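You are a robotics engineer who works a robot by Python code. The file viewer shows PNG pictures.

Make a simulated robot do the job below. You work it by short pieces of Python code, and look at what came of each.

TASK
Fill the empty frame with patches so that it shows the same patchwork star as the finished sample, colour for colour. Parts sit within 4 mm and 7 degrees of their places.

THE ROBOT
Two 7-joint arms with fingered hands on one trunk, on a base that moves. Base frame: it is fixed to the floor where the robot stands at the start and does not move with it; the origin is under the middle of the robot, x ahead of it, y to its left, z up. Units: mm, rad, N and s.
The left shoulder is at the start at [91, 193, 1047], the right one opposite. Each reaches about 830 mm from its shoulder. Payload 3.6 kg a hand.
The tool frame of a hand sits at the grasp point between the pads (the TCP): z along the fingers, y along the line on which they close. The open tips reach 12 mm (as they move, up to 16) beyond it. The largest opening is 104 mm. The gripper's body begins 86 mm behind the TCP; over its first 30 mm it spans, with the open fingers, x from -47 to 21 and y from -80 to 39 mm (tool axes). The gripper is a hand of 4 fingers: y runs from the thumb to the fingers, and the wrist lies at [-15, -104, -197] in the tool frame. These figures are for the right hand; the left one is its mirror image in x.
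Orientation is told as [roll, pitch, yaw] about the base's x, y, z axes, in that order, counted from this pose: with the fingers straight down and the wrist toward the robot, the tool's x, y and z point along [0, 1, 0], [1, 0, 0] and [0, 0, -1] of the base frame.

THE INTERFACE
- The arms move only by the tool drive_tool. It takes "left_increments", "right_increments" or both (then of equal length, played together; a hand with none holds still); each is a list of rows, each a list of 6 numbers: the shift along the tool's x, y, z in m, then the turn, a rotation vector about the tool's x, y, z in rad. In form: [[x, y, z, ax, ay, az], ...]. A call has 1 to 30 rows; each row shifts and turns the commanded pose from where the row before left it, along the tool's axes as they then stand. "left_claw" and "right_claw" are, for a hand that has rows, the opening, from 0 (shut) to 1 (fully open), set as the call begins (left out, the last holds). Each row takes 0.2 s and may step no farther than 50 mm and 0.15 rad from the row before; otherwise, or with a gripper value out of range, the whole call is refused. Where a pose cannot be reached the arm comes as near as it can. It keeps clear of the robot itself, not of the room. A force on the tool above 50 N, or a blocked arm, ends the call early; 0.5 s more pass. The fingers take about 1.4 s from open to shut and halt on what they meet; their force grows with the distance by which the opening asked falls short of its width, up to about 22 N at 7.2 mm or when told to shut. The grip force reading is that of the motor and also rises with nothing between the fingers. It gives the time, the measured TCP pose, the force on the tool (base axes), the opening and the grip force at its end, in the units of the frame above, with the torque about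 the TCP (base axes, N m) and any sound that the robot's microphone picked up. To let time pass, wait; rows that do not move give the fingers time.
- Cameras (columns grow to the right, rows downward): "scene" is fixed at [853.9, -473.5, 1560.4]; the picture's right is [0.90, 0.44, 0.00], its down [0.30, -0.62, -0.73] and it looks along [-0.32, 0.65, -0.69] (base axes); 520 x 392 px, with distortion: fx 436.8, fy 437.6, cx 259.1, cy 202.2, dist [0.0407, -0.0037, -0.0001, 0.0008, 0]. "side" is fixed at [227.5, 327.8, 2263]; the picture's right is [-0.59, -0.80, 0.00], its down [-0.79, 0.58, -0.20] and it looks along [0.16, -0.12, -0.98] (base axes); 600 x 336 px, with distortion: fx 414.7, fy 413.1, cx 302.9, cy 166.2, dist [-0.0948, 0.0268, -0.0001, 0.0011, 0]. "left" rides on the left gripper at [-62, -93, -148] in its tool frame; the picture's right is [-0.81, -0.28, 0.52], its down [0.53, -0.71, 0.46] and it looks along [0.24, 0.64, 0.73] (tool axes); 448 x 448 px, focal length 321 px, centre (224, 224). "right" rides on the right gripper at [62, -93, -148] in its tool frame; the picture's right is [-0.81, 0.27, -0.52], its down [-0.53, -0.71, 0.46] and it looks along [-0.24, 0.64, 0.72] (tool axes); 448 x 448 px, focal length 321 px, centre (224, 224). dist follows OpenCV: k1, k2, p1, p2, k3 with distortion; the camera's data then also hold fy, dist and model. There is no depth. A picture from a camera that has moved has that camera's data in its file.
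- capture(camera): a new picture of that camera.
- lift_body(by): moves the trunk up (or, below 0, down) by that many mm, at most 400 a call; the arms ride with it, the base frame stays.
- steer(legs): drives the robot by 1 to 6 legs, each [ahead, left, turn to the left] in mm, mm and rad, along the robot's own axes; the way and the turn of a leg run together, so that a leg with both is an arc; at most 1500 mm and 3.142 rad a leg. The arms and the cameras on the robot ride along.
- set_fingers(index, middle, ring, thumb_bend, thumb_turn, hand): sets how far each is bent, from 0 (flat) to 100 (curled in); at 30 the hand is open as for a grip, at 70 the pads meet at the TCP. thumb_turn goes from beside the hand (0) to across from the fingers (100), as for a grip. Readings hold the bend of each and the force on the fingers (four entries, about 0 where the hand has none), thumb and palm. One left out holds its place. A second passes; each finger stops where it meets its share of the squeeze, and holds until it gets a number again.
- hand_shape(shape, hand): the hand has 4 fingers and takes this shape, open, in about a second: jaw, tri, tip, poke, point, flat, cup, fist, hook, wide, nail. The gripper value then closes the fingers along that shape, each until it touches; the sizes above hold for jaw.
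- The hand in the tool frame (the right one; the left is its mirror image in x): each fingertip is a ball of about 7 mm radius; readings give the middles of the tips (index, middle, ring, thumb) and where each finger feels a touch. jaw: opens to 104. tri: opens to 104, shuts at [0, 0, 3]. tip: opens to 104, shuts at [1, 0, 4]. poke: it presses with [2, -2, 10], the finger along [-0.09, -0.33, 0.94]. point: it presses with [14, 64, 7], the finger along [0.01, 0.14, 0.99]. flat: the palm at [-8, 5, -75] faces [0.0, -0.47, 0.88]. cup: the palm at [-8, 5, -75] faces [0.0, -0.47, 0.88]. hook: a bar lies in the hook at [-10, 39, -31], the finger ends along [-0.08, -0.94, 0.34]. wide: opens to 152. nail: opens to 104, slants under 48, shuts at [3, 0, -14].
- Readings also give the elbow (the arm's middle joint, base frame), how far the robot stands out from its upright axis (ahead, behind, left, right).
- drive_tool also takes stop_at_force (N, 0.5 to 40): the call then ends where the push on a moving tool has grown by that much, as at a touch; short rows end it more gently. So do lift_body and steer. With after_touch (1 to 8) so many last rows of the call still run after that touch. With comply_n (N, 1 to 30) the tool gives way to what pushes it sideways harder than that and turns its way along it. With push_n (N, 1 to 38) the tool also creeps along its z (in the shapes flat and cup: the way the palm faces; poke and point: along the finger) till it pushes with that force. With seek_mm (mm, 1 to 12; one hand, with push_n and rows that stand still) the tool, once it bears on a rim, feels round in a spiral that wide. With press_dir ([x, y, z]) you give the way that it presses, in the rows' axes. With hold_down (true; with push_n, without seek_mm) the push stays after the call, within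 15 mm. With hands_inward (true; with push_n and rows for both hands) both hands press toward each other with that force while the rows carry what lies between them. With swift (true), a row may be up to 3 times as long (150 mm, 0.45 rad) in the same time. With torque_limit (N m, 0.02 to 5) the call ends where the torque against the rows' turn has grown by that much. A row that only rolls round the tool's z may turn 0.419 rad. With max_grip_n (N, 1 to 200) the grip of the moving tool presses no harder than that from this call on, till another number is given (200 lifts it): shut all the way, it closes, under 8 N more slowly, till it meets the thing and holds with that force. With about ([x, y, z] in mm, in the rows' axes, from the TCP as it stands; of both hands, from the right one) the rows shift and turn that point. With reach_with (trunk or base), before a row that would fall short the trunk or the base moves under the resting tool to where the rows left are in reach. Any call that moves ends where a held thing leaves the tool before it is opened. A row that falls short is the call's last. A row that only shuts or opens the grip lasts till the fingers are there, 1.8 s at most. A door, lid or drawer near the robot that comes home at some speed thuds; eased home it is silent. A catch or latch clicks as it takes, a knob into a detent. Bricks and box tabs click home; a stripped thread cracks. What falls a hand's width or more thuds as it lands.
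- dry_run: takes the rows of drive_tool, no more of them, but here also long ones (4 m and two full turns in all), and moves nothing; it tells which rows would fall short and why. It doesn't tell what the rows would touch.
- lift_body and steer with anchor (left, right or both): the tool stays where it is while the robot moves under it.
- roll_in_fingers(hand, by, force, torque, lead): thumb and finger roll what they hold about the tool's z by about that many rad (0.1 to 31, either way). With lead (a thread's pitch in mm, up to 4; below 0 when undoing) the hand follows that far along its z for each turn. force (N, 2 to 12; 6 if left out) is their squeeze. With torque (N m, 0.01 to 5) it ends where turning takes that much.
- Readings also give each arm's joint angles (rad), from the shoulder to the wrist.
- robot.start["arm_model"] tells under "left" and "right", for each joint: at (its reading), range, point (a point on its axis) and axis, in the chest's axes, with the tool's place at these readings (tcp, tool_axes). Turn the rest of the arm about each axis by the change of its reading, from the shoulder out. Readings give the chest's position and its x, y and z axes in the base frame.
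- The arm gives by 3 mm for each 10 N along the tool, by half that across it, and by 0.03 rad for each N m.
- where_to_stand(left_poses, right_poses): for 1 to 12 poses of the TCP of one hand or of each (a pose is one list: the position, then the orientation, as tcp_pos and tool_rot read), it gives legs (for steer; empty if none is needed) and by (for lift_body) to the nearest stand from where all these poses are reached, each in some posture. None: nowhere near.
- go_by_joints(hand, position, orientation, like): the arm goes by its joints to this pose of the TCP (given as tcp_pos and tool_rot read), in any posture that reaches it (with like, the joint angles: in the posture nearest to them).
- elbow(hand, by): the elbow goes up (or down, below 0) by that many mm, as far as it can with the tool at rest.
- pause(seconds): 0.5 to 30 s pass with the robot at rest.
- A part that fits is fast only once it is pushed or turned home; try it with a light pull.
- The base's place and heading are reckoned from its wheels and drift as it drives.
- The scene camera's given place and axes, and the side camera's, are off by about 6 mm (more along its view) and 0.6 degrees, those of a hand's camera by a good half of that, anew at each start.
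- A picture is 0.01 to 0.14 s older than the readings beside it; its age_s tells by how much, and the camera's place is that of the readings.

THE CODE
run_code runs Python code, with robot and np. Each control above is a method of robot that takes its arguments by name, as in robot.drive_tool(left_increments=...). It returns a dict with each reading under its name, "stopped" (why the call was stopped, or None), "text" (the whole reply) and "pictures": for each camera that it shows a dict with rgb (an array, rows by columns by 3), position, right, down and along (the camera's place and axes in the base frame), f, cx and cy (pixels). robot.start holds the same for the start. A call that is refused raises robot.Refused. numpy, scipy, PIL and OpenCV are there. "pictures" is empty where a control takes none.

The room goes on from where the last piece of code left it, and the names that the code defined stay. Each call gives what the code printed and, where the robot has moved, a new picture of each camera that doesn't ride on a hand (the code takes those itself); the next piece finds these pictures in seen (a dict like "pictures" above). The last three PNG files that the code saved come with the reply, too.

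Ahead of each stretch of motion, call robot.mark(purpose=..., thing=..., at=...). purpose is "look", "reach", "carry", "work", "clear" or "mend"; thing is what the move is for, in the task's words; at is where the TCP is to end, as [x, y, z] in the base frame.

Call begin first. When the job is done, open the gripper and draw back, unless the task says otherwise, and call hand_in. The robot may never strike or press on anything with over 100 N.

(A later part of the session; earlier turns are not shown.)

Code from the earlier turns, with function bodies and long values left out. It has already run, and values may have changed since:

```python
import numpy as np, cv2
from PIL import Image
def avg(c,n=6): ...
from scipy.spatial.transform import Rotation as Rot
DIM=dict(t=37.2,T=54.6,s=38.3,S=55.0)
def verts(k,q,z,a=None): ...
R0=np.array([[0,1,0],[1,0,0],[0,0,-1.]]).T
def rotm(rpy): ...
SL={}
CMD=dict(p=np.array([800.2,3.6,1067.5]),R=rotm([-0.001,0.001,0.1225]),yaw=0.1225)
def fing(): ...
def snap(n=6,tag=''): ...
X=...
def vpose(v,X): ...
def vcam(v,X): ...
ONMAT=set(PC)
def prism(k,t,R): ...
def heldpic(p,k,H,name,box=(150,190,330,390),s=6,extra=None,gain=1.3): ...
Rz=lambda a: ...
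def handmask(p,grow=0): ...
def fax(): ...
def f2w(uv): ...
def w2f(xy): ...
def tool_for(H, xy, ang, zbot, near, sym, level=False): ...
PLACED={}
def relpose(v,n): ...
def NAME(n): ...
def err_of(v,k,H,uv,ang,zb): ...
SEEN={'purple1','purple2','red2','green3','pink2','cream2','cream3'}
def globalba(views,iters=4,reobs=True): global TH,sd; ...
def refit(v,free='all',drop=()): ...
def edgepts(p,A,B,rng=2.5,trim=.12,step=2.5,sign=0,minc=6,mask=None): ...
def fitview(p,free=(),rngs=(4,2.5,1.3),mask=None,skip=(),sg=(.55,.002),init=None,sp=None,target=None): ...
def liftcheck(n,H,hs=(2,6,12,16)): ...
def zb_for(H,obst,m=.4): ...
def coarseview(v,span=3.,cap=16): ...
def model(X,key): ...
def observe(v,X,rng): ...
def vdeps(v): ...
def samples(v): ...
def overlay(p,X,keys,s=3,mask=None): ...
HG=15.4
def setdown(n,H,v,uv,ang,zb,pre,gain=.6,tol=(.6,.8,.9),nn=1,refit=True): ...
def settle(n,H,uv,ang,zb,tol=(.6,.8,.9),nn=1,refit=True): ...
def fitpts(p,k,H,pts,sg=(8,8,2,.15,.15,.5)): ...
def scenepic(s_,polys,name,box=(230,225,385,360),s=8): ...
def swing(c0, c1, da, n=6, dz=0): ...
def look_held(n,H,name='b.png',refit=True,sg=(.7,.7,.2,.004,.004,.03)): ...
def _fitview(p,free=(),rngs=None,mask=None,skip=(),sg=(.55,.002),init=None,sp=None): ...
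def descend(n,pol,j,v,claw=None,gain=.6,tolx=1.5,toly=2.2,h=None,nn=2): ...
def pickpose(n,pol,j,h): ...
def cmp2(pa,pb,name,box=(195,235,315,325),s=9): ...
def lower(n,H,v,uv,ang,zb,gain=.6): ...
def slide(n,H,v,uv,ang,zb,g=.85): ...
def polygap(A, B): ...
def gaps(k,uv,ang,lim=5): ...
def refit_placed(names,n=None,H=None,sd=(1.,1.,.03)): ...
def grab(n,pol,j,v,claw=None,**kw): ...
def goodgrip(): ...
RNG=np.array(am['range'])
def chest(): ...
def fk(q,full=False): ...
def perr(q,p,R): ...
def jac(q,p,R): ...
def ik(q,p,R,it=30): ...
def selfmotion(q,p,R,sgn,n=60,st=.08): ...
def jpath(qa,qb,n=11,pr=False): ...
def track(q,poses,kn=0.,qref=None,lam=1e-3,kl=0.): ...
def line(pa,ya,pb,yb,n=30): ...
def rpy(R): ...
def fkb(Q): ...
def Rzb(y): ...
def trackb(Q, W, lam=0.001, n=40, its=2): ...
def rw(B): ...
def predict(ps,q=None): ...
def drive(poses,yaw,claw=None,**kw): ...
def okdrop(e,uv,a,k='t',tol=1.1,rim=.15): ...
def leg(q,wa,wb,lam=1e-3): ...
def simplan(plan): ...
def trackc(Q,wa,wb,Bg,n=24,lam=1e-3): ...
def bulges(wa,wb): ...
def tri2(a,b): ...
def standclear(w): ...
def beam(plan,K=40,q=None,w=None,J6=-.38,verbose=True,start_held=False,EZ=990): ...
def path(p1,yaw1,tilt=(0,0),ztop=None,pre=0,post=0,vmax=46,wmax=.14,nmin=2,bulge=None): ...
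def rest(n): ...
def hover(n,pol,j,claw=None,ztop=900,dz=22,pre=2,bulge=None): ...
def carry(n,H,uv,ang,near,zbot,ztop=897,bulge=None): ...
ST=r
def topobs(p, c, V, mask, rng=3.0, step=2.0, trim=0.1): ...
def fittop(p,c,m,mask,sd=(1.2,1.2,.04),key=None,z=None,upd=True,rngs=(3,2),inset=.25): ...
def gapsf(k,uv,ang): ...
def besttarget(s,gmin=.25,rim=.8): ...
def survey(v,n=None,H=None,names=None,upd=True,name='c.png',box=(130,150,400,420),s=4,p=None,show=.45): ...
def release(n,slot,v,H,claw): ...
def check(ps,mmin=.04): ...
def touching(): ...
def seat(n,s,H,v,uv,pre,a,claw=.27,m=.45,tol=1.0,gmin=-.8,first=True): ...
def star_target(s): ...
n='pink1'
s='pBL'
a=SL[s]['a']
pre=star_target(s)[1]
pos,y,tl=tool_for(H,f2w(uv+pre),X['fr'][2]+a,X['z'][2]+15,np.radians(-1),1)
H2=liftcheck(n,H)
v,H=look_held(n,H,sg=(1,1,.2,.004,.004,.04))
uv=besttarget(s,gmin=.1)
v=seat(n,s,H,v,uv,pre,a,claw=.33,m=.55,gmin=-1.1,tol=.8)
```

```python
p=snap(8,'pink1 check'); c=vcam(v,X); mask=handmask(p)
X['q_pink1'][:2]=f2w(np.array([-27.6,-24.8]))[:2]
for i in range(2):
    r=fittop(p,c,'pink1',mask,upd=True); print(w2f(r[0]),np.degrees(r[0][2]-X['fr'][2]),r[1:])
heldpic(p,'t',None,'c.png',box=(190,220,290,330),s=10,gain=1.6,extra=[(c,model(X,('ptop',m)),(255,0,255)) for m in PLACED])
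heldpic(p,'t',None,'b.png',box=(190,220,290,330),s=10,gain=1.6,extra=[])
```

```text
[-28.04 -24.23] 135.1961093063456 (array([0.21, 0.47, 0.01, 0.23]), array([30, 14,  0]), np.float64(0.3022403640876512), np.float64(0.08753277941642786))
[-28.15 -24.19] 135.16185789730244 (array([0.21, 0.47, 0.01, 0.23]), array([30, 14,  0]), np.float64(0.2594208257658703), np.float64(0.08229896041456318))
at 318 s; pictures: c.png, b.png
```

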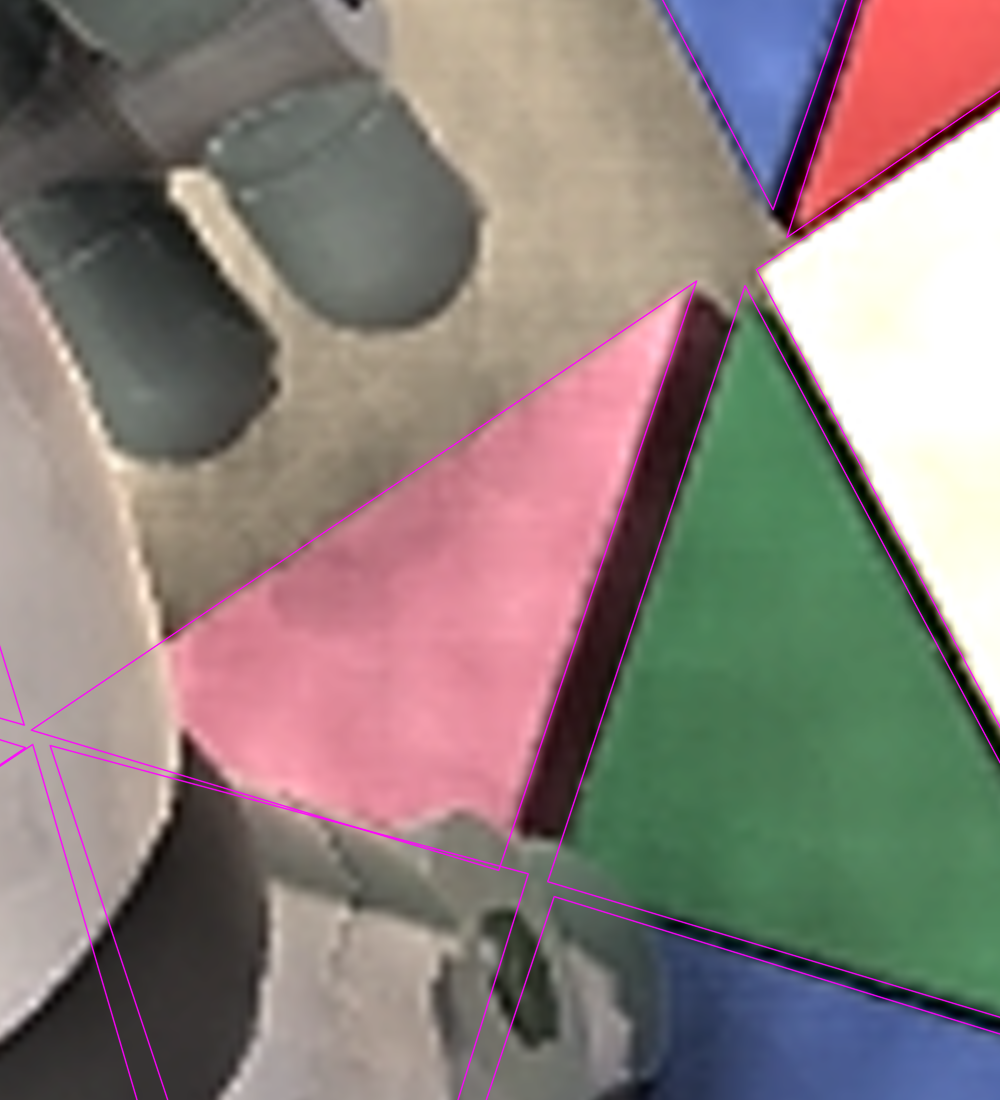

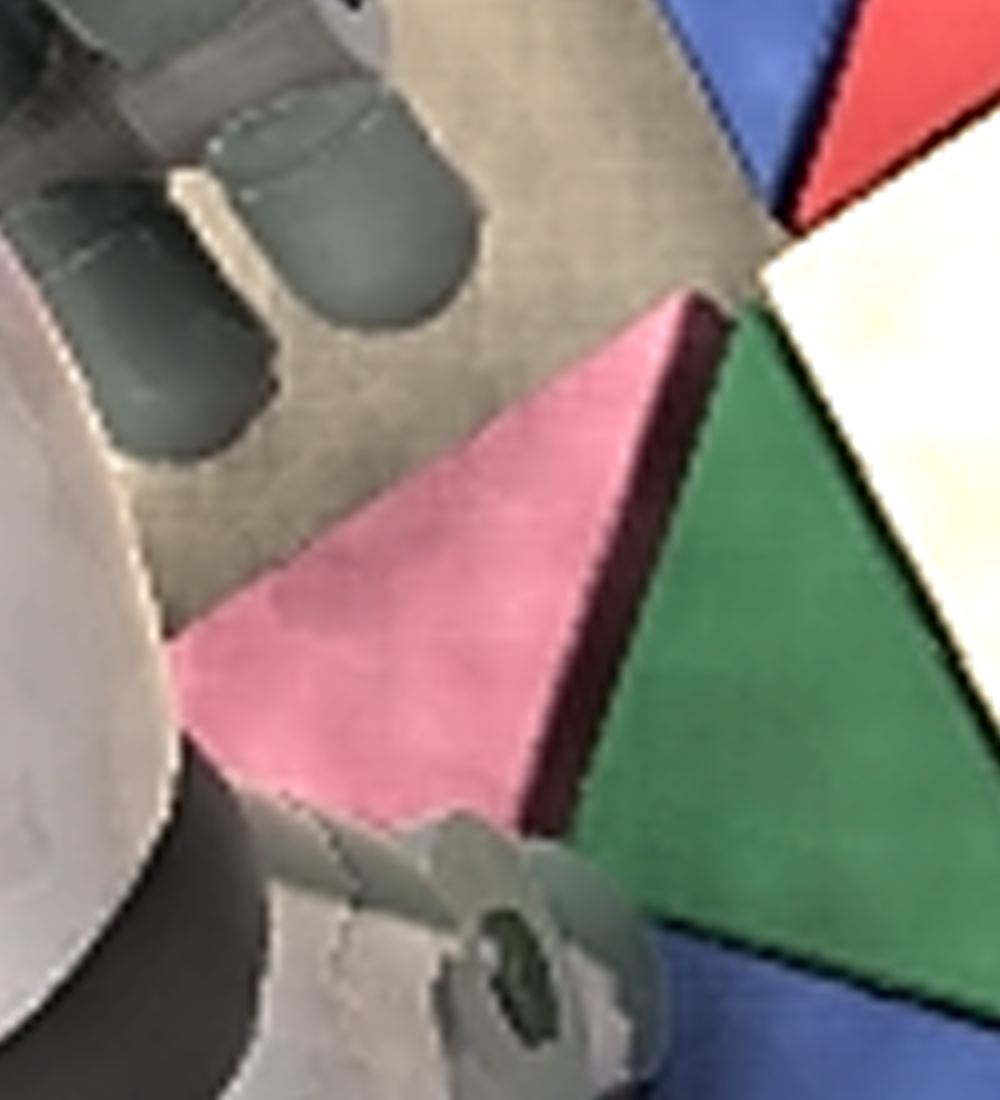

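```python
s_=avg('scene',8)
scenepic(s_,[],'a.png',(255,245,335,325),12)
print(ST['left_fingertips'],ST['left_bend'])
print({m:(PLACED[m],np.round(w2f(X['q_'+m])-SL[PLACED[m]]['uv'],1)) for m in PLACED})
print(DIM)
```

```text
[[-8.6, 23.1, 3.2], [9.1, 23.8, 4.1], [25.7, -7.3, -56.6], [-1.2, -25.5, 3.2]] [57.0, 56.0, 96.0, 58.0, 100.0]
{'purple2': ('sBR', array([ 0.7, -0.8])), 'purple1': ('sTL', array([-0.6, -0.1])), 'blueS1': ('sBL', array([-0.8, -0.5])), 'blueS2': ('sTR', array([ 0.5, -0.1])), 'cream2': ('cT', array([-0.7,  0.1])), 'cream3': ('cL', array([-1. ,  0.8])), 'cream1': ('cB', array([-1.4,  0.1])), 'green3': ('gT', array([ 0.5, -0.6])), 'red2': ('rL', array([-0.3,  0.1])), 'red3': ('rB', array([ 0.1, -1.1])), 'green1': ('gL', array([-1.5, -0. ])), 'cream4': ('cR', array([0.8, 0. ])), 'green4': ('gR', array([1.6, 0.6])), 'green2': ('gB', array([-1.2,  0.2])), 'red4': ('rT', array([-1.6,  0.6])), 'red1': ('rR', array([ 0.8, -0. ])), 'blue1': ('bBR', array([ 1.8, -1.5])), 'blue2': ('bTL', array([-1.7,  0.9])), 'pink1': ('pBL', array([-1.5,  2.5]))}
{'t': np.float64(38.2), 'T': np.float64(54.85), 's': np.float64(38.8), 'S': np.float64(55.5)}
at 318 s; pictures: a.png
```

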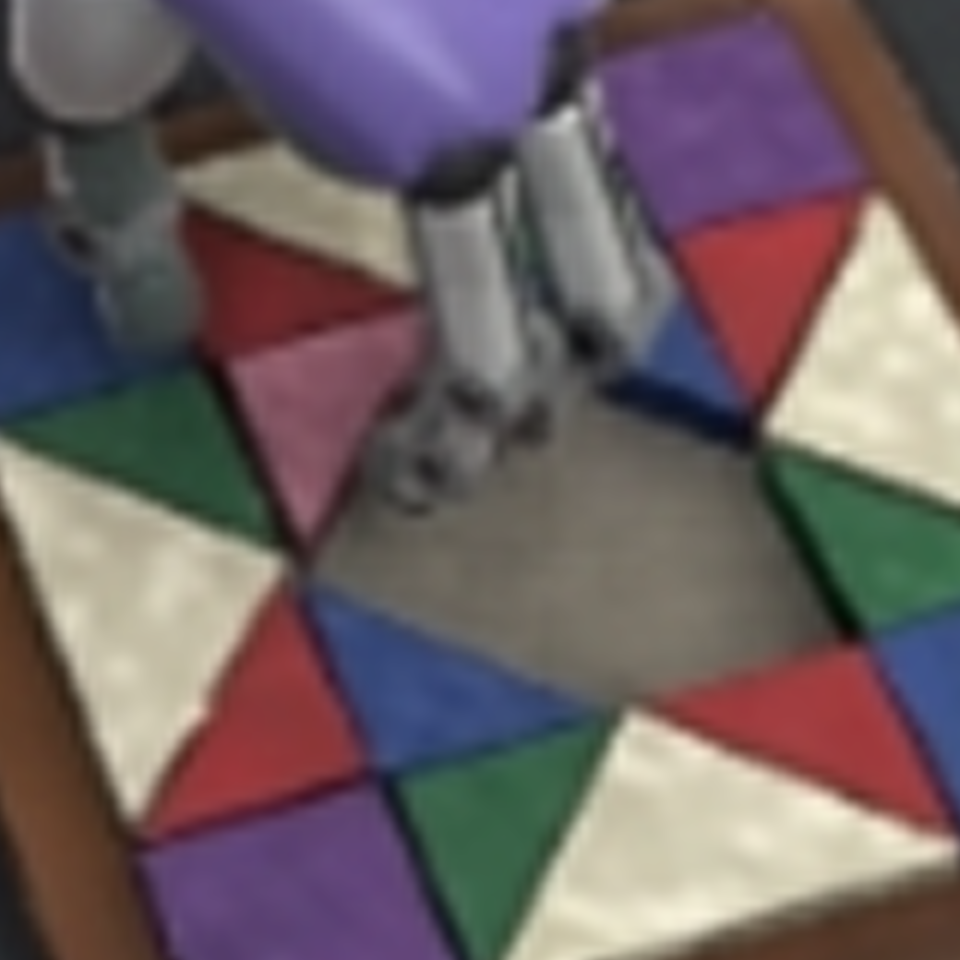

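```python
tp,tR=vpose(v,X)
F=np.array(ST['left_fingertips']); 
for f in F: 
    w=tp+tR@f; print(w2f(w),w[2]-X['z'][2])
print(fax(), ST['left_joint angles'])
print([j['range'] for j in robot.start['arm_model']['left']['joints']] if 'joints' in robot.start['arm_model']['left'] else robot.start['arm_model']['left'].keys())
```

```text
[ -5.94 -19.48] 22.36091276411264
[-17.39  -5.96] 21.520050344314996
[-51.5  -14.99] 82.20171162297129
[-46.76 -46.88] 22.272761726417116
(array([ 0.7 , -0.72]), array([0.72, 0.7 ])) [0.176, 0.443, -0.159, 2.213, 0.304, -1.347, 0.22]
dict_keys(['at', 'range', 'point', 'axis', 'slides', 'tcp', 'tool_axes'])
at 318 s; pictures: none, as the robot has not moved
```

```python
print(RNG)
def tiltrows(th,n=3,up=1.0,shift=np.zeros(3)):
    c=F[3]; P0,R0_=CMD['p'].copy(),CMD['R'].copy(); out=[]
    for i in range(1,n+1):
        s=i/n; s=s*s*(3-2*s); R=R0_@Rot.from_rotvec([th*s,0,0]).as_matrix()
        out.append((P0+R0_@c-R@c+np.r_[0,0,up]*min(1,2*s)+shift*s,R))
    return out
for th in (.16,.2):
    ps=tiltrows(th)
    try: check(ps)
    except Exception as e: print(e)
    d=ps[-1][0]-CMD['p']
    for f in F:
        w=tp+d+tR@Rot.from_rotvec([th,0,0]).as_matrix()@f; print('  ',w2f(w),w[2]-X['z'][2], 'dist to hyp', (w2f(w).sum()-(w2f(X['q_pink1']).sum()))/2**.5-9.0)
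```

```text
[[-1.15  2.97]
 [-0.4   2.57]
 [-2.57  2.57]
 [ 0.03  2.51]
 [-2.86  2.86]
 [-2.01  2.01]
 [-3.    3.  ]]
predicted [ 0.31  0.43 -0.2   2.13  0.36 -1.54  0.23] margin 0.37 max j6 -1.38 max step 0.05
   [ -6.41 -19.87] 15.616485662882383 dist to hyp 9.425312460298155
   [-17.97  -6.45] 14.675245079471324 dist to hyp 10.736889047834431
   [-44.66  -8.7 ] 79.55960783528246 dist to hyp -9.719807324337587
   [-46.76 -46.88] 23.27257101220664 dist to hyp -38.209690471116524
predicted [ 0.34  0.43 -0.21  2.11  0.37 -1.59  0.23] margin 0.39 max j6 -1.38 max step 0.06
   [ -6.66 -20.1 ] 13.70327987925657 dist to hyp 9.08129681353487
   [-18.25  -6.71] 12.740844979397252 dist to hyp 10.352534115574471
   [-43.02  -7.19] 78.42039500300427 dist to hyp -7.497210236114231
   [-46.76 -46.88] 23.272618077916604 dist to hyp -38.210698005794825
at 318 s; pictures: scene, side
```

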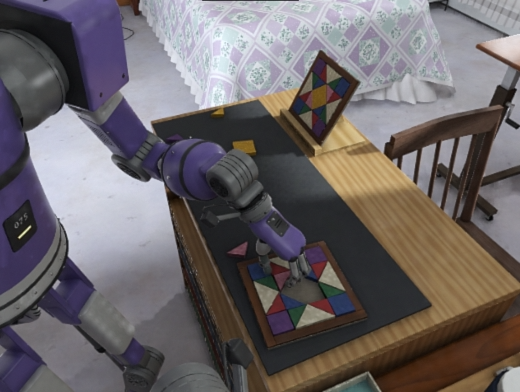

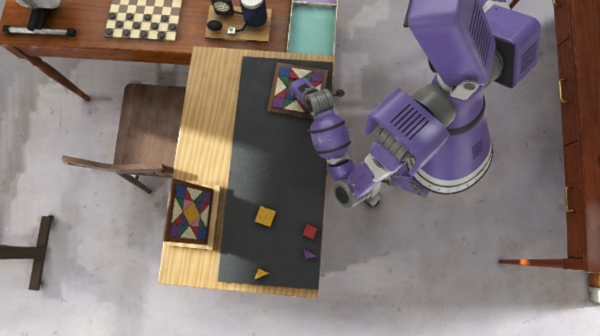

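```python
u_,v_=fax()
ps=tiltrows(.2,n=4,up=1.0,shift=np.r_[(u_+v_)/2**.5*.5,0]); check(ps)
robot.mark(purpose='mend',thing='pink triangle patch (push into its corner)',at=[float(x) for x in ps[-1][0]+np.r_[-8*v_,0]])
drive(ps,CMD['yaw']); fing()
p=snap(6,'dip'); v=fitview(p,skip=tuple(ONMAT),sg=(.7,.0025)); survey(v,p=p)
tp,tR=vpose(v,X)
def tips():
    tp,tR=vpose(v,X)
    for f in np.array(ST['left_fingertips'])[[0,1,3]]:
        w=tp+tR@f; print('  ',w2f(w),round(w[2]-X['z'][2],1), 'dist to hyp', round((w2f(w).sum()-(w2f(X['q_pink1']).sum()))/2**.5-9.0,1))
tips()
```

```text
predicted [ 0.34  0.43 -0.21  2.11  0.37 -1.59  0.23] margin 0.36 max j6 -1.37 max step 0.04
t 319.5 cmd [657.66   0.76 875.25] off [-0.66 -1.66  0.35] mrad [-1.  0. -2.] F [-0.3, -0.7, 0.1] gap 33.5 grip 0.0
[[-8.6, 23.1, 3.2], [9.1, 23.8, 4.1], [24.5, -6.9, -56.3], [-1.2, -25.5, 3.2]] [0.1, 0.1, 0.0, 0.0, 0.0, 0.0] [0.34, 0.426, -0.213, 2.108, 0.37, -1.585, 0.227] []
view 206 n 320 med 0.18 p80 0.31 dev [0.38 0.37 1.09] [-4.5 -1.4  1. ] sd [0.05 0.07 0.13] vs cmd [ 0.34 -1.4   0.49] [-6. -2. -1.]
purple1  sTL  [-60.67  60.47] moved [-0.11  0.53] off [-0.67  0.47] ang -0.1 sd [0.36 0.24] [ 3  0  0 18] inset 0.27 med 0.08
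pink1    pBL  [-28.14 -24.09] moved [0.   0.09] off [-1.48  2.57] ang 0.1 sd [0.2  0.42] [30 28  0] inset 0.25 med 0.09
   [ -4.67 -20.71] 13.8 dist to hyp 10.0
   [-16.25  -7.33] 12.7 dist to hyp 11.3
   [-44.83 -47.46] 23.3 dist to hyp -37.3
at 320 s; pictures: scene, side, c.png
```

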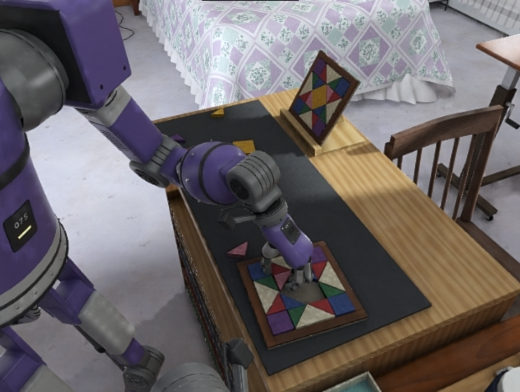

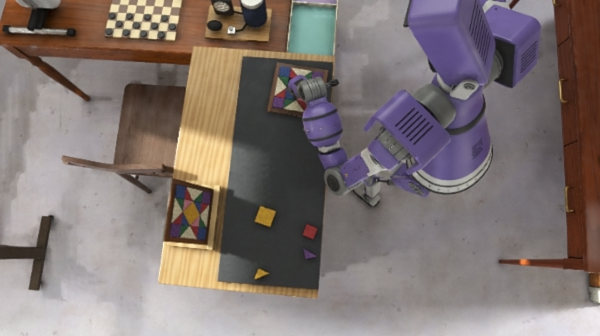

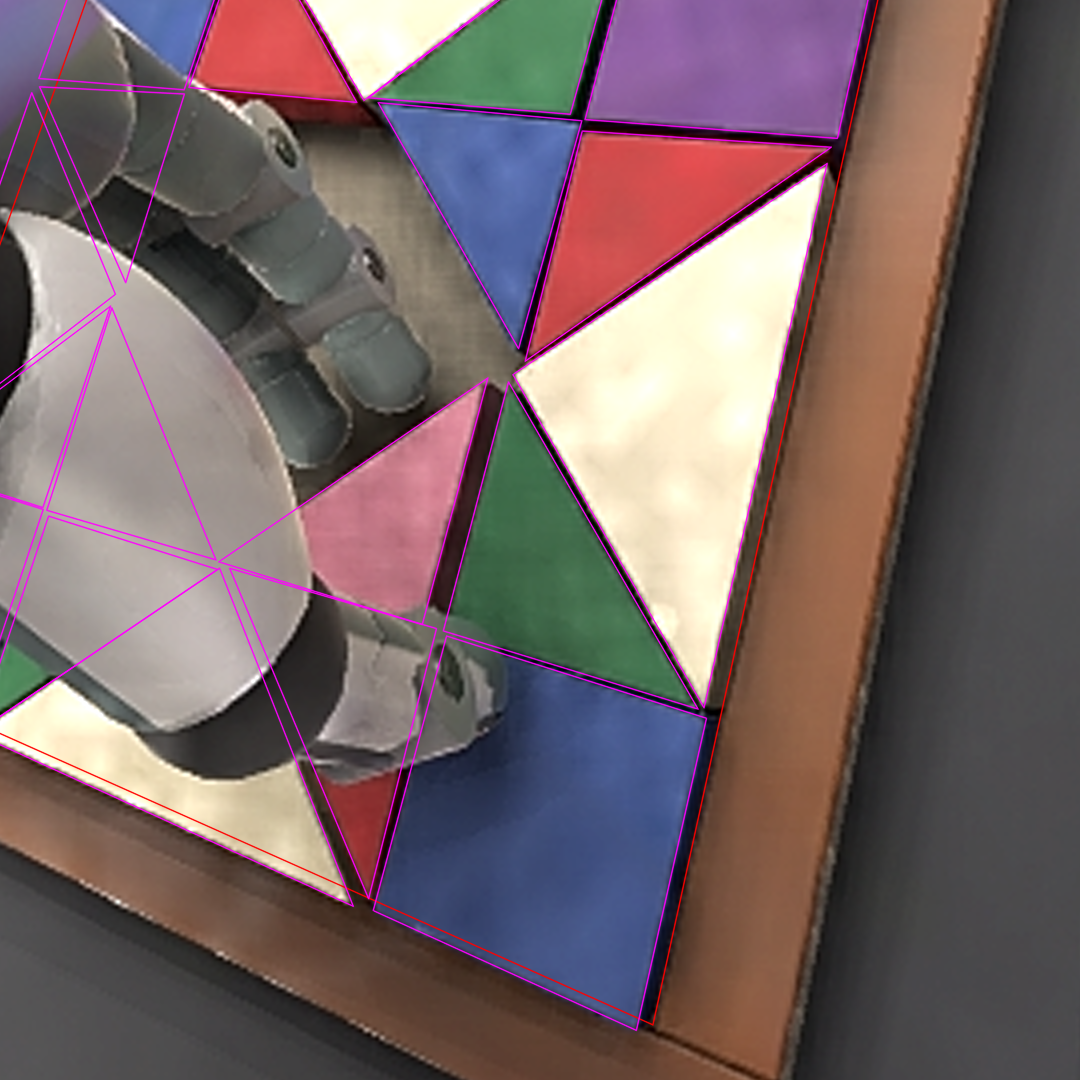

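```python
F=np.array(ST['left_fingertips']); cpt=(F[0]+F[1])/2; P0,R0_=CMD['p'].copy(),CMD['R'].copy(); ps=[]
for du,dv,da in [(-2.0,-.5,1.3),(-4.4,-1.0,2.7),(-5.0,-1.8,3),(-5.0,-3.0,3),(-5.0,-3.8,3)]:
    R=Rz(np.radians(da))@R0_; ps.append((P0+R0_@cpt-R@cpt+np.r_[du*u_+dv*v_,0],R))
drive(ps,CMD['yaw']+np.radians(3)); fing()
p=snap(6,'pushed'); X['q_pink1'][:2]=f2w(np.array([-28,-26]))[:2]; v=fitview(p,skip=tuple(ONMAT)+('pink1',),sg=(.7,.0025)); survey(v,p=p); tips()
```

```text
t 321.0 cmd [651.43   0.53 875.25] off [-0.43 -0.63 -0.15] mrad [-4. -3. -1.] F [1.0, 0.7, -0.2] gap 33.5 grip 0.0
[[-8.6, 23.1, 3.2], [9.1, 23.8, 4.1], [24.5, -6.9, -56.3], [-1.2, -25.5, 3.2]] [0.0, 0.0, 0.0, 0.1, 0.0, 0.0] [0.316, 0.417, -0.208, 2.136, 0.335, -1.6, 0.272] []
view 207 n 306 med 0.2 p80 0.47 dev [ 0.99  0.1  -0.11] [ 0.3 -2.3 -0.1] sd [0.07 0.09 0.13] vs cmd [ 0.54 -1.57  0.32] [-3. -5. -1.]
blueS1   sBL  [-60.26 -60.51] moved [ 0.59 -0.05] off [-0.26 -0.51] ang -0.1 sd [0.07 0.07] [34 38 20  6] inset 0.22 med 0.11
green2   gB   [-27.58 -53.17] moved [ 0.47 -0.07] off [-0.92  0.16] ang 0.3 sd [0.12 0.07] [22 46 31] inset 0.44 med 0.07
pink1    pBL  [-29.04 -26.64] moved [-1.04 -0.64] off [-2.37  0.03] ang 0.3 sd [0.12 0.17] [31  9  3] inset 0.26 med 0.07
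   [ -9.08 -24.13] 13.7 dist to hyp 6.9
   [-21.35 -11.37] 12.7 dist to hyp 7.2
   [-47.76 -52.99] 23.0 dist to hyp -40.9
at 321 s; pictures: scene, side, c.png
```

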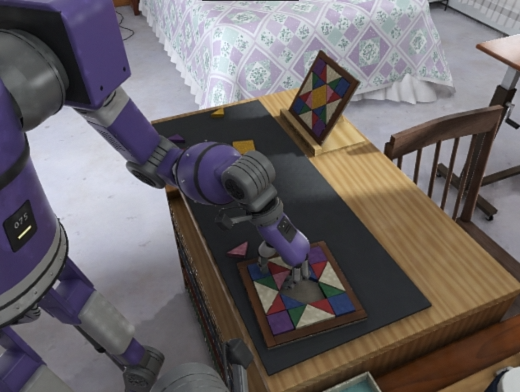

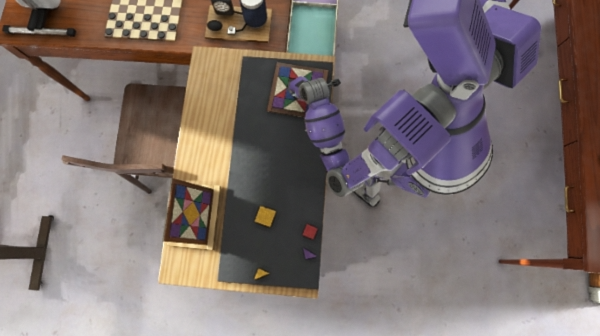

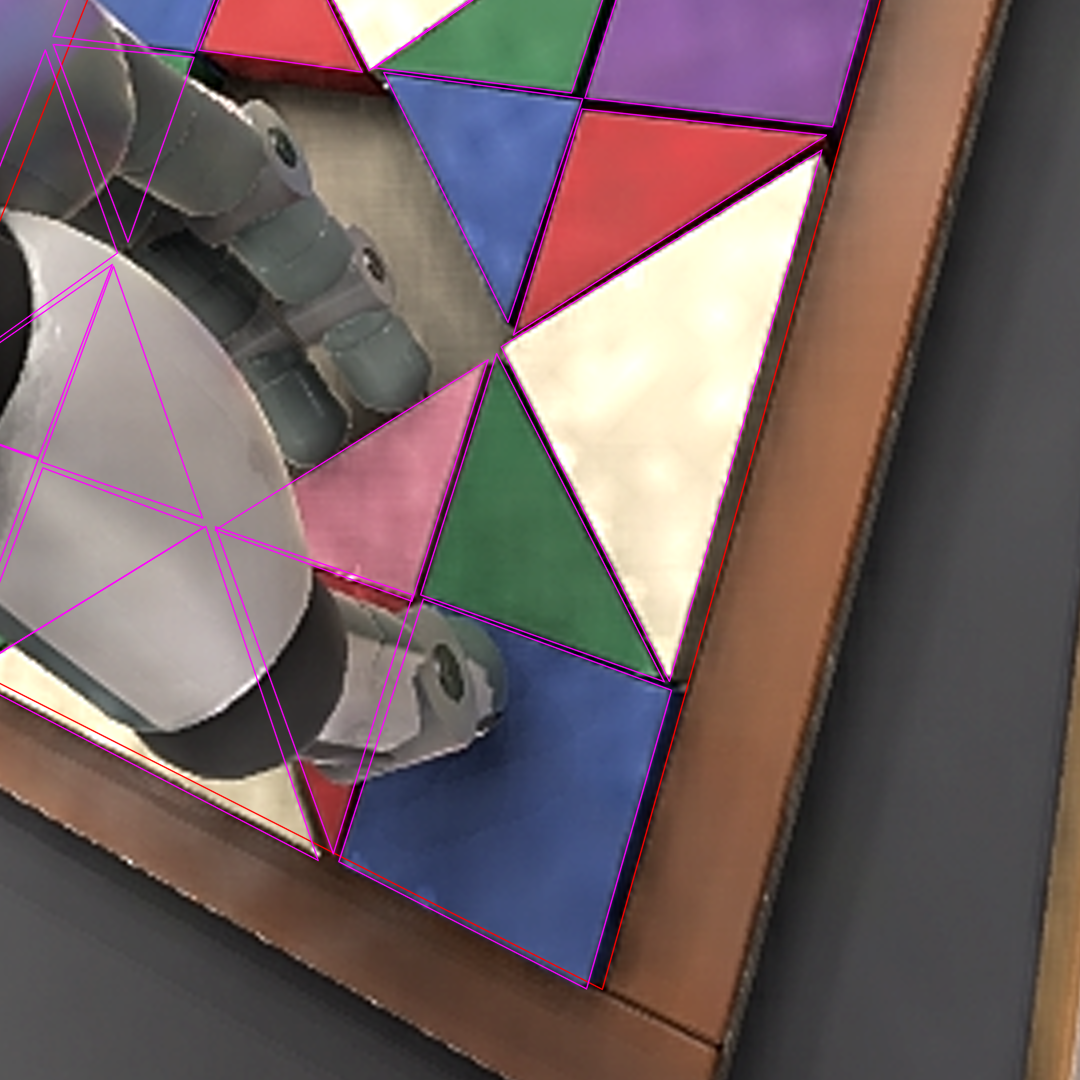

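```python
print(CMD['p'],np.degrees(CMD['yaw']),ST['time'],ST['left_tcp_pos'],ST['left_tool_rot'],ONMAT)
n='pink2'; print(X['p_pink2'], w2f(X['p_pink2']))
pos,y=pickpose(n,0,0,HG); print(pos,np.degrees(y)); R=rotm([0,0,y])
for cl in (.28,.33,.37):
    g=cl*104/2+7.6
    print(cl,[np.round(w2f(pos+R@np.array(f)),1) for f in ([-8.5,g,3.5],[9,g,4],[-1,-g-1,3])])
print([np.round(w2f(q),1) for q in verts('t',X['p_pink2'],0)[:,:2]])
print({k:X[k] for k in X if not k.startswith(('p_','q_','v','cam')) and np.size(X[k])<8})
s_=avg('scene',8); scenepic(s_,[],'a.png',(210,225,380,360),7)
```

```text
[651.43   0.53 875.25] -0.21837250347823686 321.0 [651.0, -0.1, 875.1] [-0.002, 0.196, -0.005] {'yellowT', 'yellow', 'pink2', 'redS', 'purpleT'}
[549.95  36.56  -0.48] [-128.74  -80.78]
[551.9   35.32 863.62] -27.31595188500234
0.28 [array([-102.8,  -81.3]), array([-108.3,  -64.7]), array([-148.1,  -88.5])]
0.33 [array([-100.3,  -80.4]), array([-105.9,  -63.8]), array([-150.6,  -89.4])]
0.37 [array([-98.3, -79.8]), array([-103.9,  -63.2]), array([-152.6,  -90. ])]
[array([-111.7,  -75.1]), array([-145.8,  -58. ]), array([-128.7, -109.2])]
{'he': array([ 0.8 ,  2.32, -5.59,  0.  , -0.  , -0.  ]), 'scene': array([-7.1 ,  2.59, -0.84,  0.  , -0.  , -0.01]), 'side': array([ 0.16,  3.39, -4.78,  0.  , -0.  ,  0.  ]), 'fr': array([697.61,   0.57,   0.77]), 'fw': array([80.35, 95.89]), 'z': array([848.22, 859.2 , 854.3 , 859.54]), 'dim': array([38.2 , 54.85, 38.8 , 55.5 ]), 'heR': array([-0.89,  0.66, -4.  , -0.  ,  0.  ,  0.  ]), 'odo': array([-0.16,  0.94, -0.  ]), 'mat': array([512.84, 221.1 ,  -0.71, 407.98, 168.83])}
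at 321 s; pictures: a.png
```

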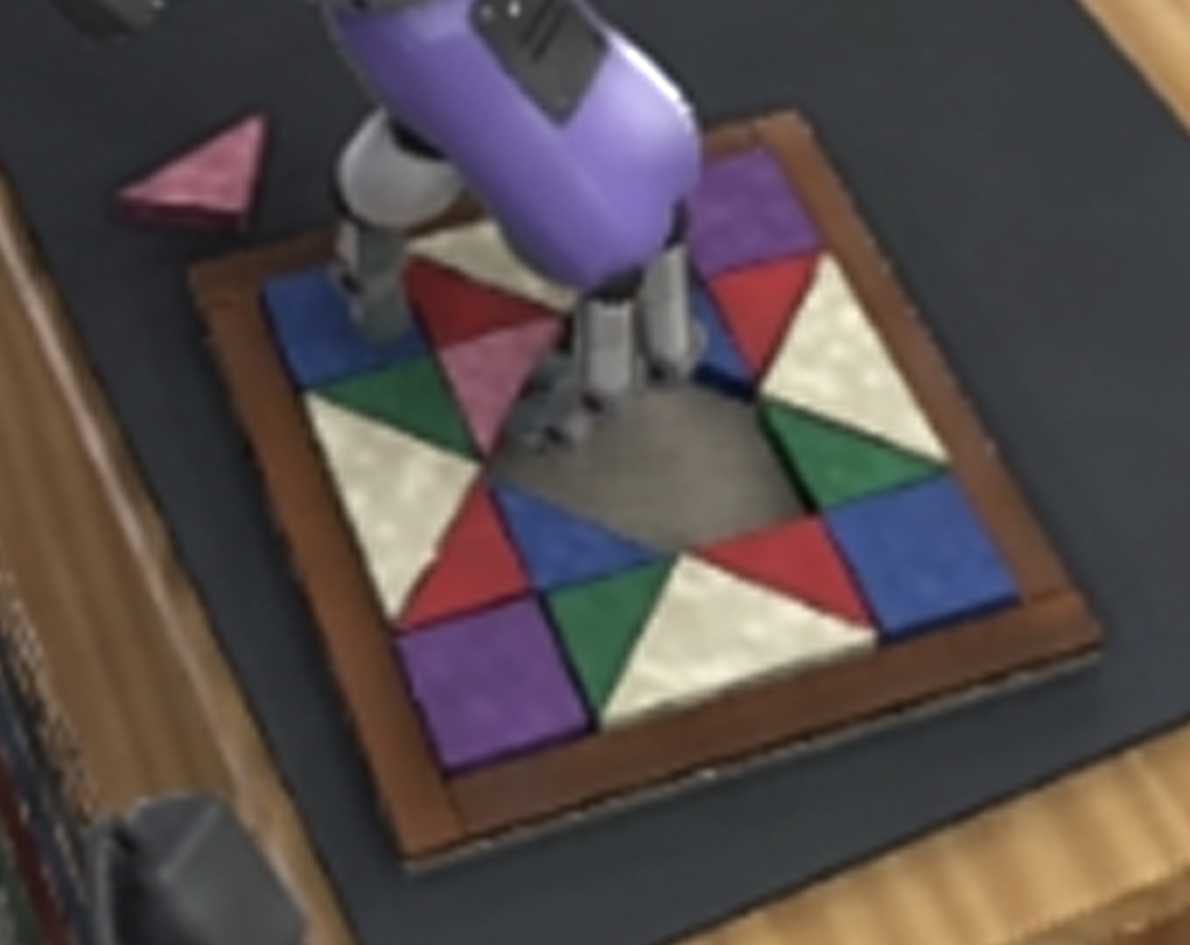

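```python
n='pink2'; pos,y=pickpose(n,0,0,HG); ps=path(pos+[0,0,20],y,ztop=897,pre=2,post=0,bulge=np.zeros(4))
off=np.r_[(u_+v_)/2**.5,0]
for i,w in enumerate((2.0,3.0,2.0)): ps[i]=(ps[i][0]+off*w,ps[i][1])
for q,R in ps: print(q,np.degrees(Rot.from_matrix(R@R0.T).as_euler('xyz')))
check(ps)
robot.mark(purpose='reach',thing=NAME(n),at=[float(a) for a in pos]); drive(ps,y,claw=.25)
p=snap(6,'hover '+n); SEEN.add(n); v=fitview(p,free=['p_'+n],rngs=(3,2,1.3))
Image.fromarray(overlay(vcam(v,X),X,v['keys'],s=2)).save('a.png'); print(n,X['p_'+n],w2f(X['p_'+n]),'in tool',relpose(v,n)[0],ST['left_joint angles'],ST['left_fingertips'])
```

```text
[653.43   0.5  878.65] [ 0.11 11.38 -0.2 ]
[654.43   0.48 886.12] [ 0.11 11.38 -0.2 ]
[645.13   3.4  893.6 ] [ 0.1  10.43 -2.46]
[626.55   9.23 897.  ] [ 0.08  8.53 -6.98]
[601.66  17.92 894.91] [  0.06   5.69 -13.76]
[576.78  26.62 890.31] [  0.03   2.84 -20.54]
[560.19  32.42 885.71] [  0.01   0.95 -25.06]
[551.9   35.32 883.62] [  0.     0.   -27.32]
predicted [-0.26  0.69  0.18  2.36  0.84 -1.12 -0.26] margin 0.15 max j6 -1.12 max step 0.08
t 323.1 cmd [551.9   35.32 883.62] off [-1.5   1.08 -0.92] mrad [ 3. -1. -6.] F [0.6, 0.9, -0.4] gap 26.0 grip 0.1
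coarse 18.0 [0.5 0.5] 0.0
view 208 n 146 med 0.1 p80 0.24 dev [0.56 0.18 0.46] [-0.7  0.   1.4] sd [0.34 0.24 0.36] vs cmd [-0.59  0.27 -0.26] [ 0. -1. -4.]
pink2 [549.88  36.83  -0.47] [-128.98  -80.63] in tool [ 0.43 -1.86 24.15] [-0.258, 0.679, 0.18, 2.351, 0.846, -1.122, -0.272] [[-9.2, 20.1, 3.8], [8.9, 19.6, 3.7], [25.1, -7.0, -54.4], [0.1, -20.2, 2.6]]
at 323 s; pictures: scene, side, a.png
```

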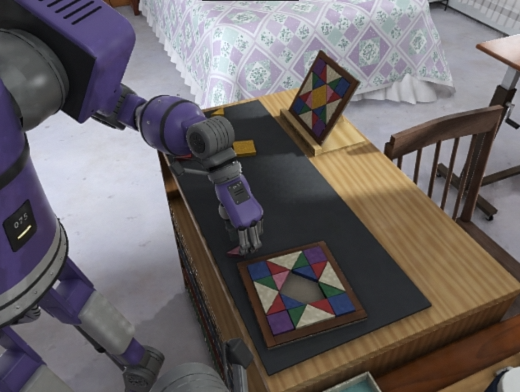

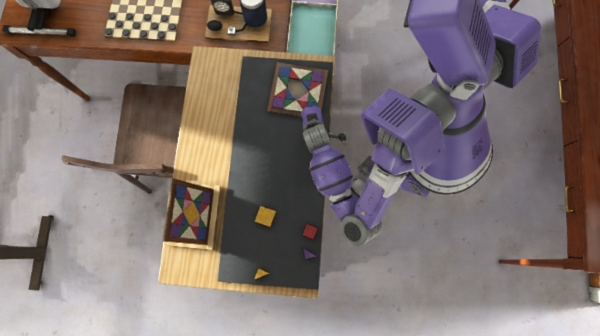

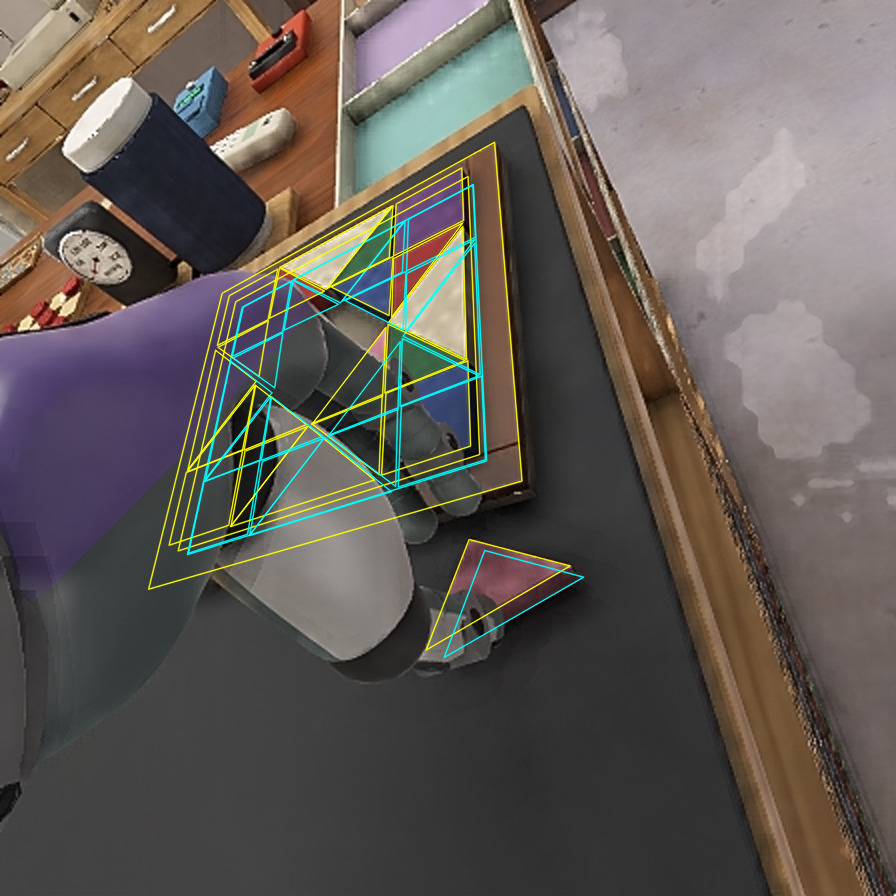

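```python
v,H=grab(n,0,0,v,gain=.6,h=HG-.2); print(goodgrip(),prism('t',*H)[0],ST['left_ft_force'])
```

```text
t 324.3 cmd [551.84  35.61 863.72] off [-0.14  0.59 -0.22] mrad [ 0. -1. -3.] F [-0.4, -0.5, 0.5] gap 26.0 grip 0.1
coarse 17.4 [0. 0.] 1.5
view 209 n 140 med 0.14 p80 0.25 dev [0.28 0.12 0.65] [-0.8 -0.2 -0.1] sd [0.37 0.25 0.35] vs cmd [ 0.23 -0.19  0.17] [-2. -0. -3.]
  patch in tool [ 0.35 -2.35  4.68] err [ 0.09 -0.05  0.47] [0.0, 0.0, 0.0, 0.0, 0.0, 0.0]
t 325.2 cmd [552.01  35.48 863.83] off [-0.31  0.72 -0.13] mrad [ 3. -2. -0.] F [0.4, -0.3, -0.3] gap 19.8 grip 4.3
[[-7.5, 15.2, 4.2], [8.0, 15.1, 4.0], [24.8, -6.4, -57.0], [0.0, -18.0, 2.0]] [1.6, 1.6, 0.1, 0.1, 2.8, 0.1] [-0.26, 0.656, 0.145, 2.306, 0.817, -1.079, -0.297] [('left_touch', [[-3.8, 11.3, 3.6], [5.1, 11.1, 3.9], None, [0.0, -10.9, 3.8]])]
view 210 n 95 med 0.14 p80 0.23 dev [0.19 0.06 0.6 ] [-1.4 -1.   0.5] sd [0.4  0.29 0.36] vs cmd [ 0.   -0.11  0.23] [-0. -1. -0.]
coarse 9.3 [-0.5 -0.5] 0.0
held n [(0, 0, 5), (0, 1, 14), (1, 1, 15), (0, 2, 14)] med 0.1 shift [ 0.34 -0.01  0.03] deg [ 0.03 -0.03 -0.06] sd [0.13 0.15 0.15] [0.17 0.17 0.47]
in hand [ 0.18 -2.86  4.88]
True [[  0.13  15.15   4.92]
 [ 27.22 -11.79   4.86]
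 [-26.81 -11.93   4.85]] [0.4, -0.3, -0.3]
at 325 s; pictures: scene, side, a.png
```

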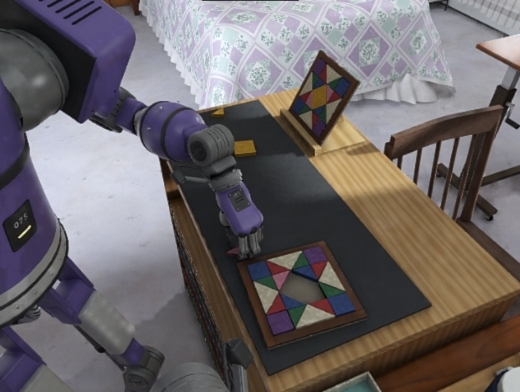

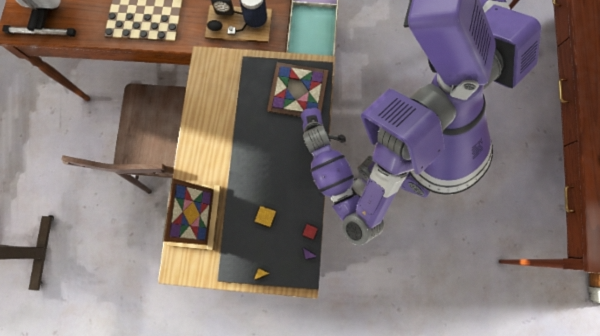

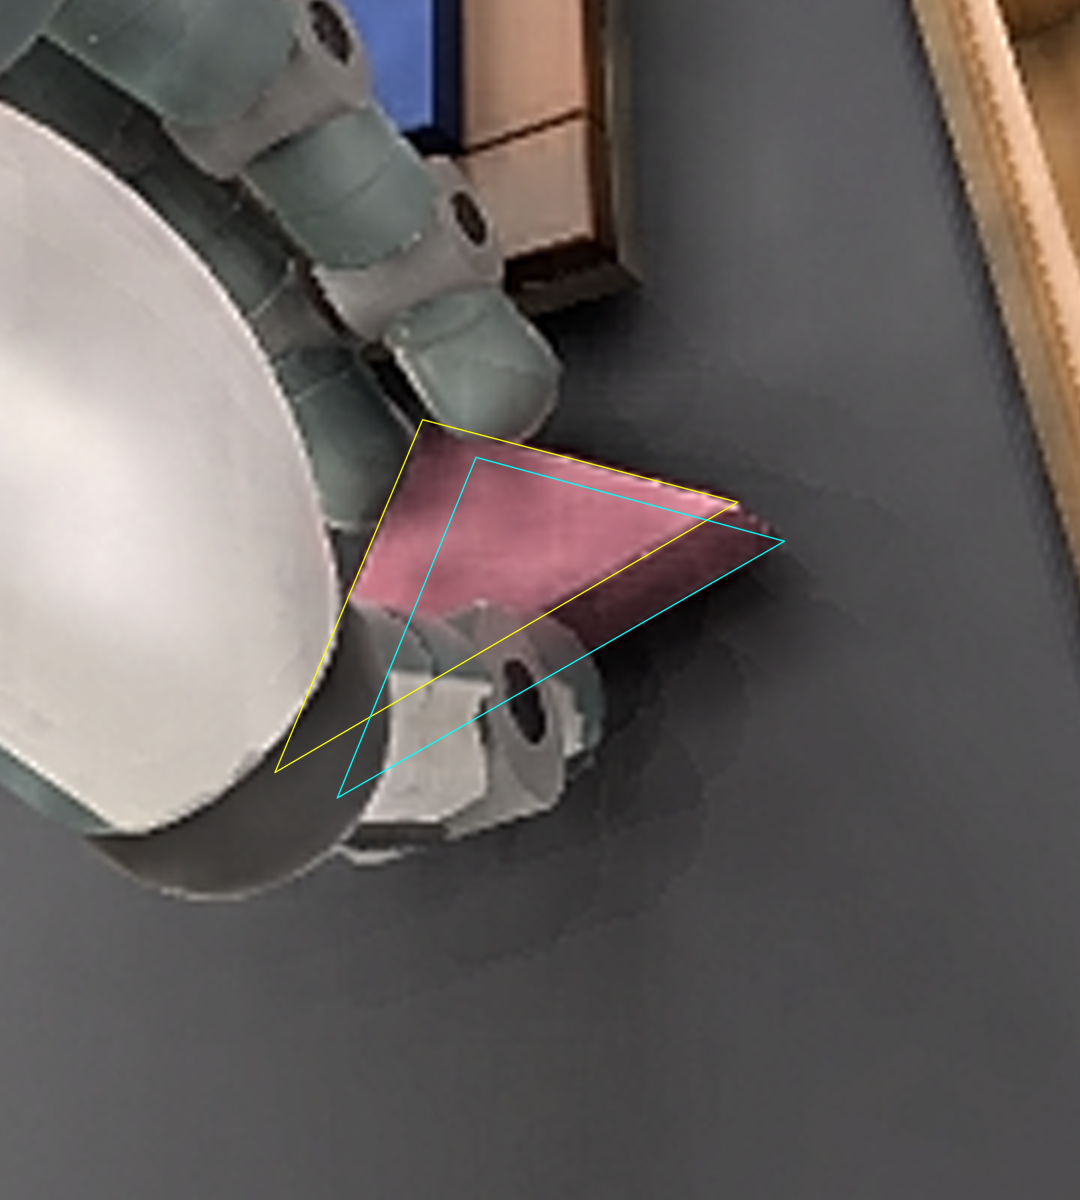

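```python
s='pTR'; a=SL[s]['a']; uv=besttarget(s,gmin=.1); pre=star_target(s)[1]; print(uv,pre,gaps('t',uv,a),gaps('t',uv+pre,a))
carry(n,H,uv+pre,a,-1,X['z'][2]+15.5,bulge=np.zeros(4))
v,H=look_held(n,H,sg=(1,1,.2,.004,.004,.04)); survey(v,n,H); print(goodgrip(),H[0])
```

```text
[27.47 26.47] [-2. -2.] {'blueS2': 1.5, 'cream2': 2.9, 'green3': 0.2, 'cream4': 1.6, 'green4': 2.2, 'red4': 2.1, 'red1': 1.1, 'blue1': 3.8, 'blue2': 4.7, 'rim': 40.2} {'blueS2': 3.5, 'cream2': 3.7, 'green3': 2.2, 'cream4': 3.5, 'green4': 4.1, 'red4': 3.9, 'red1': 3.1, 'blue1': 3.7, 'blue2': 4.6, 'rim': 42.2}
bulge [0. 0. 0. 0.] rows 10
predicted [ 0.44  0.35 -0.21  1.97  0.27 -1.38  0.21] margin 0.15 max j6 -1.08 max step 0.08
t 327.5 cmd [735.77  -0.85 885.66] off [-1.07 -1.85 -0.46] mrad [5. 3. 2.] F [0.2, -0.8, 0.6] gap 19.4 grip 4.1
[[-8.8, 15.0, 4.2], [8.0, 15.1, 4.0], [24.8, -5.2, -62.4], [-0.3, -17.4, 2.1]] [1.6, 1.8, 0.1, 0.1, 3.1, 0.0] [0.442, 0.342, -0.222, 1.965, 0.265, -1.389, 0.209] [('left_touch', [[-5.2, 10.6, 4.6], [5.0, 11.0, 3.5], None, [0.9, -10.9, 3.8]])]
view 211 n 275 med 0.25 p80 0.47 dev [1.07 0.24 0.66] [-3.6  1.5  1.8] sd [0.08 0.09 0.1 ] vs cmd [ 0.73 -1.27  0.27] [-0.  5.  3.]
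held n [(0, 0, 4), (0, 1, 13), (1, 1, 14), (0, 2, 14)] med 0.14 shift [0.24 0.18 0.04] deg [ 0.12 -0.08  0.06] sd [0.14 0.19 0.2 ] [0.22 0.23 0.53]
held: uv [26.79 24.3 ] ang -44.86 underside over floor [15.58 15.78 15.88] tcp over floor 31.64
cream2   cT   [-0.24 67.24] moved [0.49 0.49] off [-0.24  0.57] ang 0.0 sd [0.65 0.65] [0 4 8] inset 0.27 med 0.05
green1   gL   [-54.59  27.53] moved [0.29 0.91] off [-1.25  0.86] ang -0.1 sd [0.08 0.11] [30 19 29] inset 0.52 med 0.08
green2   gB   [-28.03 -53.67] moved [-0.45 -0.51] off [-1.36 -0.34] ang 0.2 sd [0.29 0.17] [ 0 35 32] inset 0.28 med 0.08
red4     rT   [-27.78  54.64] moved [0.46 0.69] off [-1.11  1.3 ] ang -0.5 sd [0.14 0.11] [14 11 22] inset 0.44 med 0.07
blue2    bTL  [-27.93  28.19] moved [0.44 0.58] off [-1.27  1.53] ang 0.8 sd [0.1  0.09] [29 35 16] inset 0.28 med 0.06
pink1    pBL  [-28.29 -27.07] moved [ 0.75 -0.43] off [-1.63 -0.4 ] ang 1.3 sd [0.05 0.12] [33 51 13] inset 0.27 med 0.08
True [ 0.43 -2.68  4.92]
at 328 s; pictures: scene, side, b.png, c.png
```

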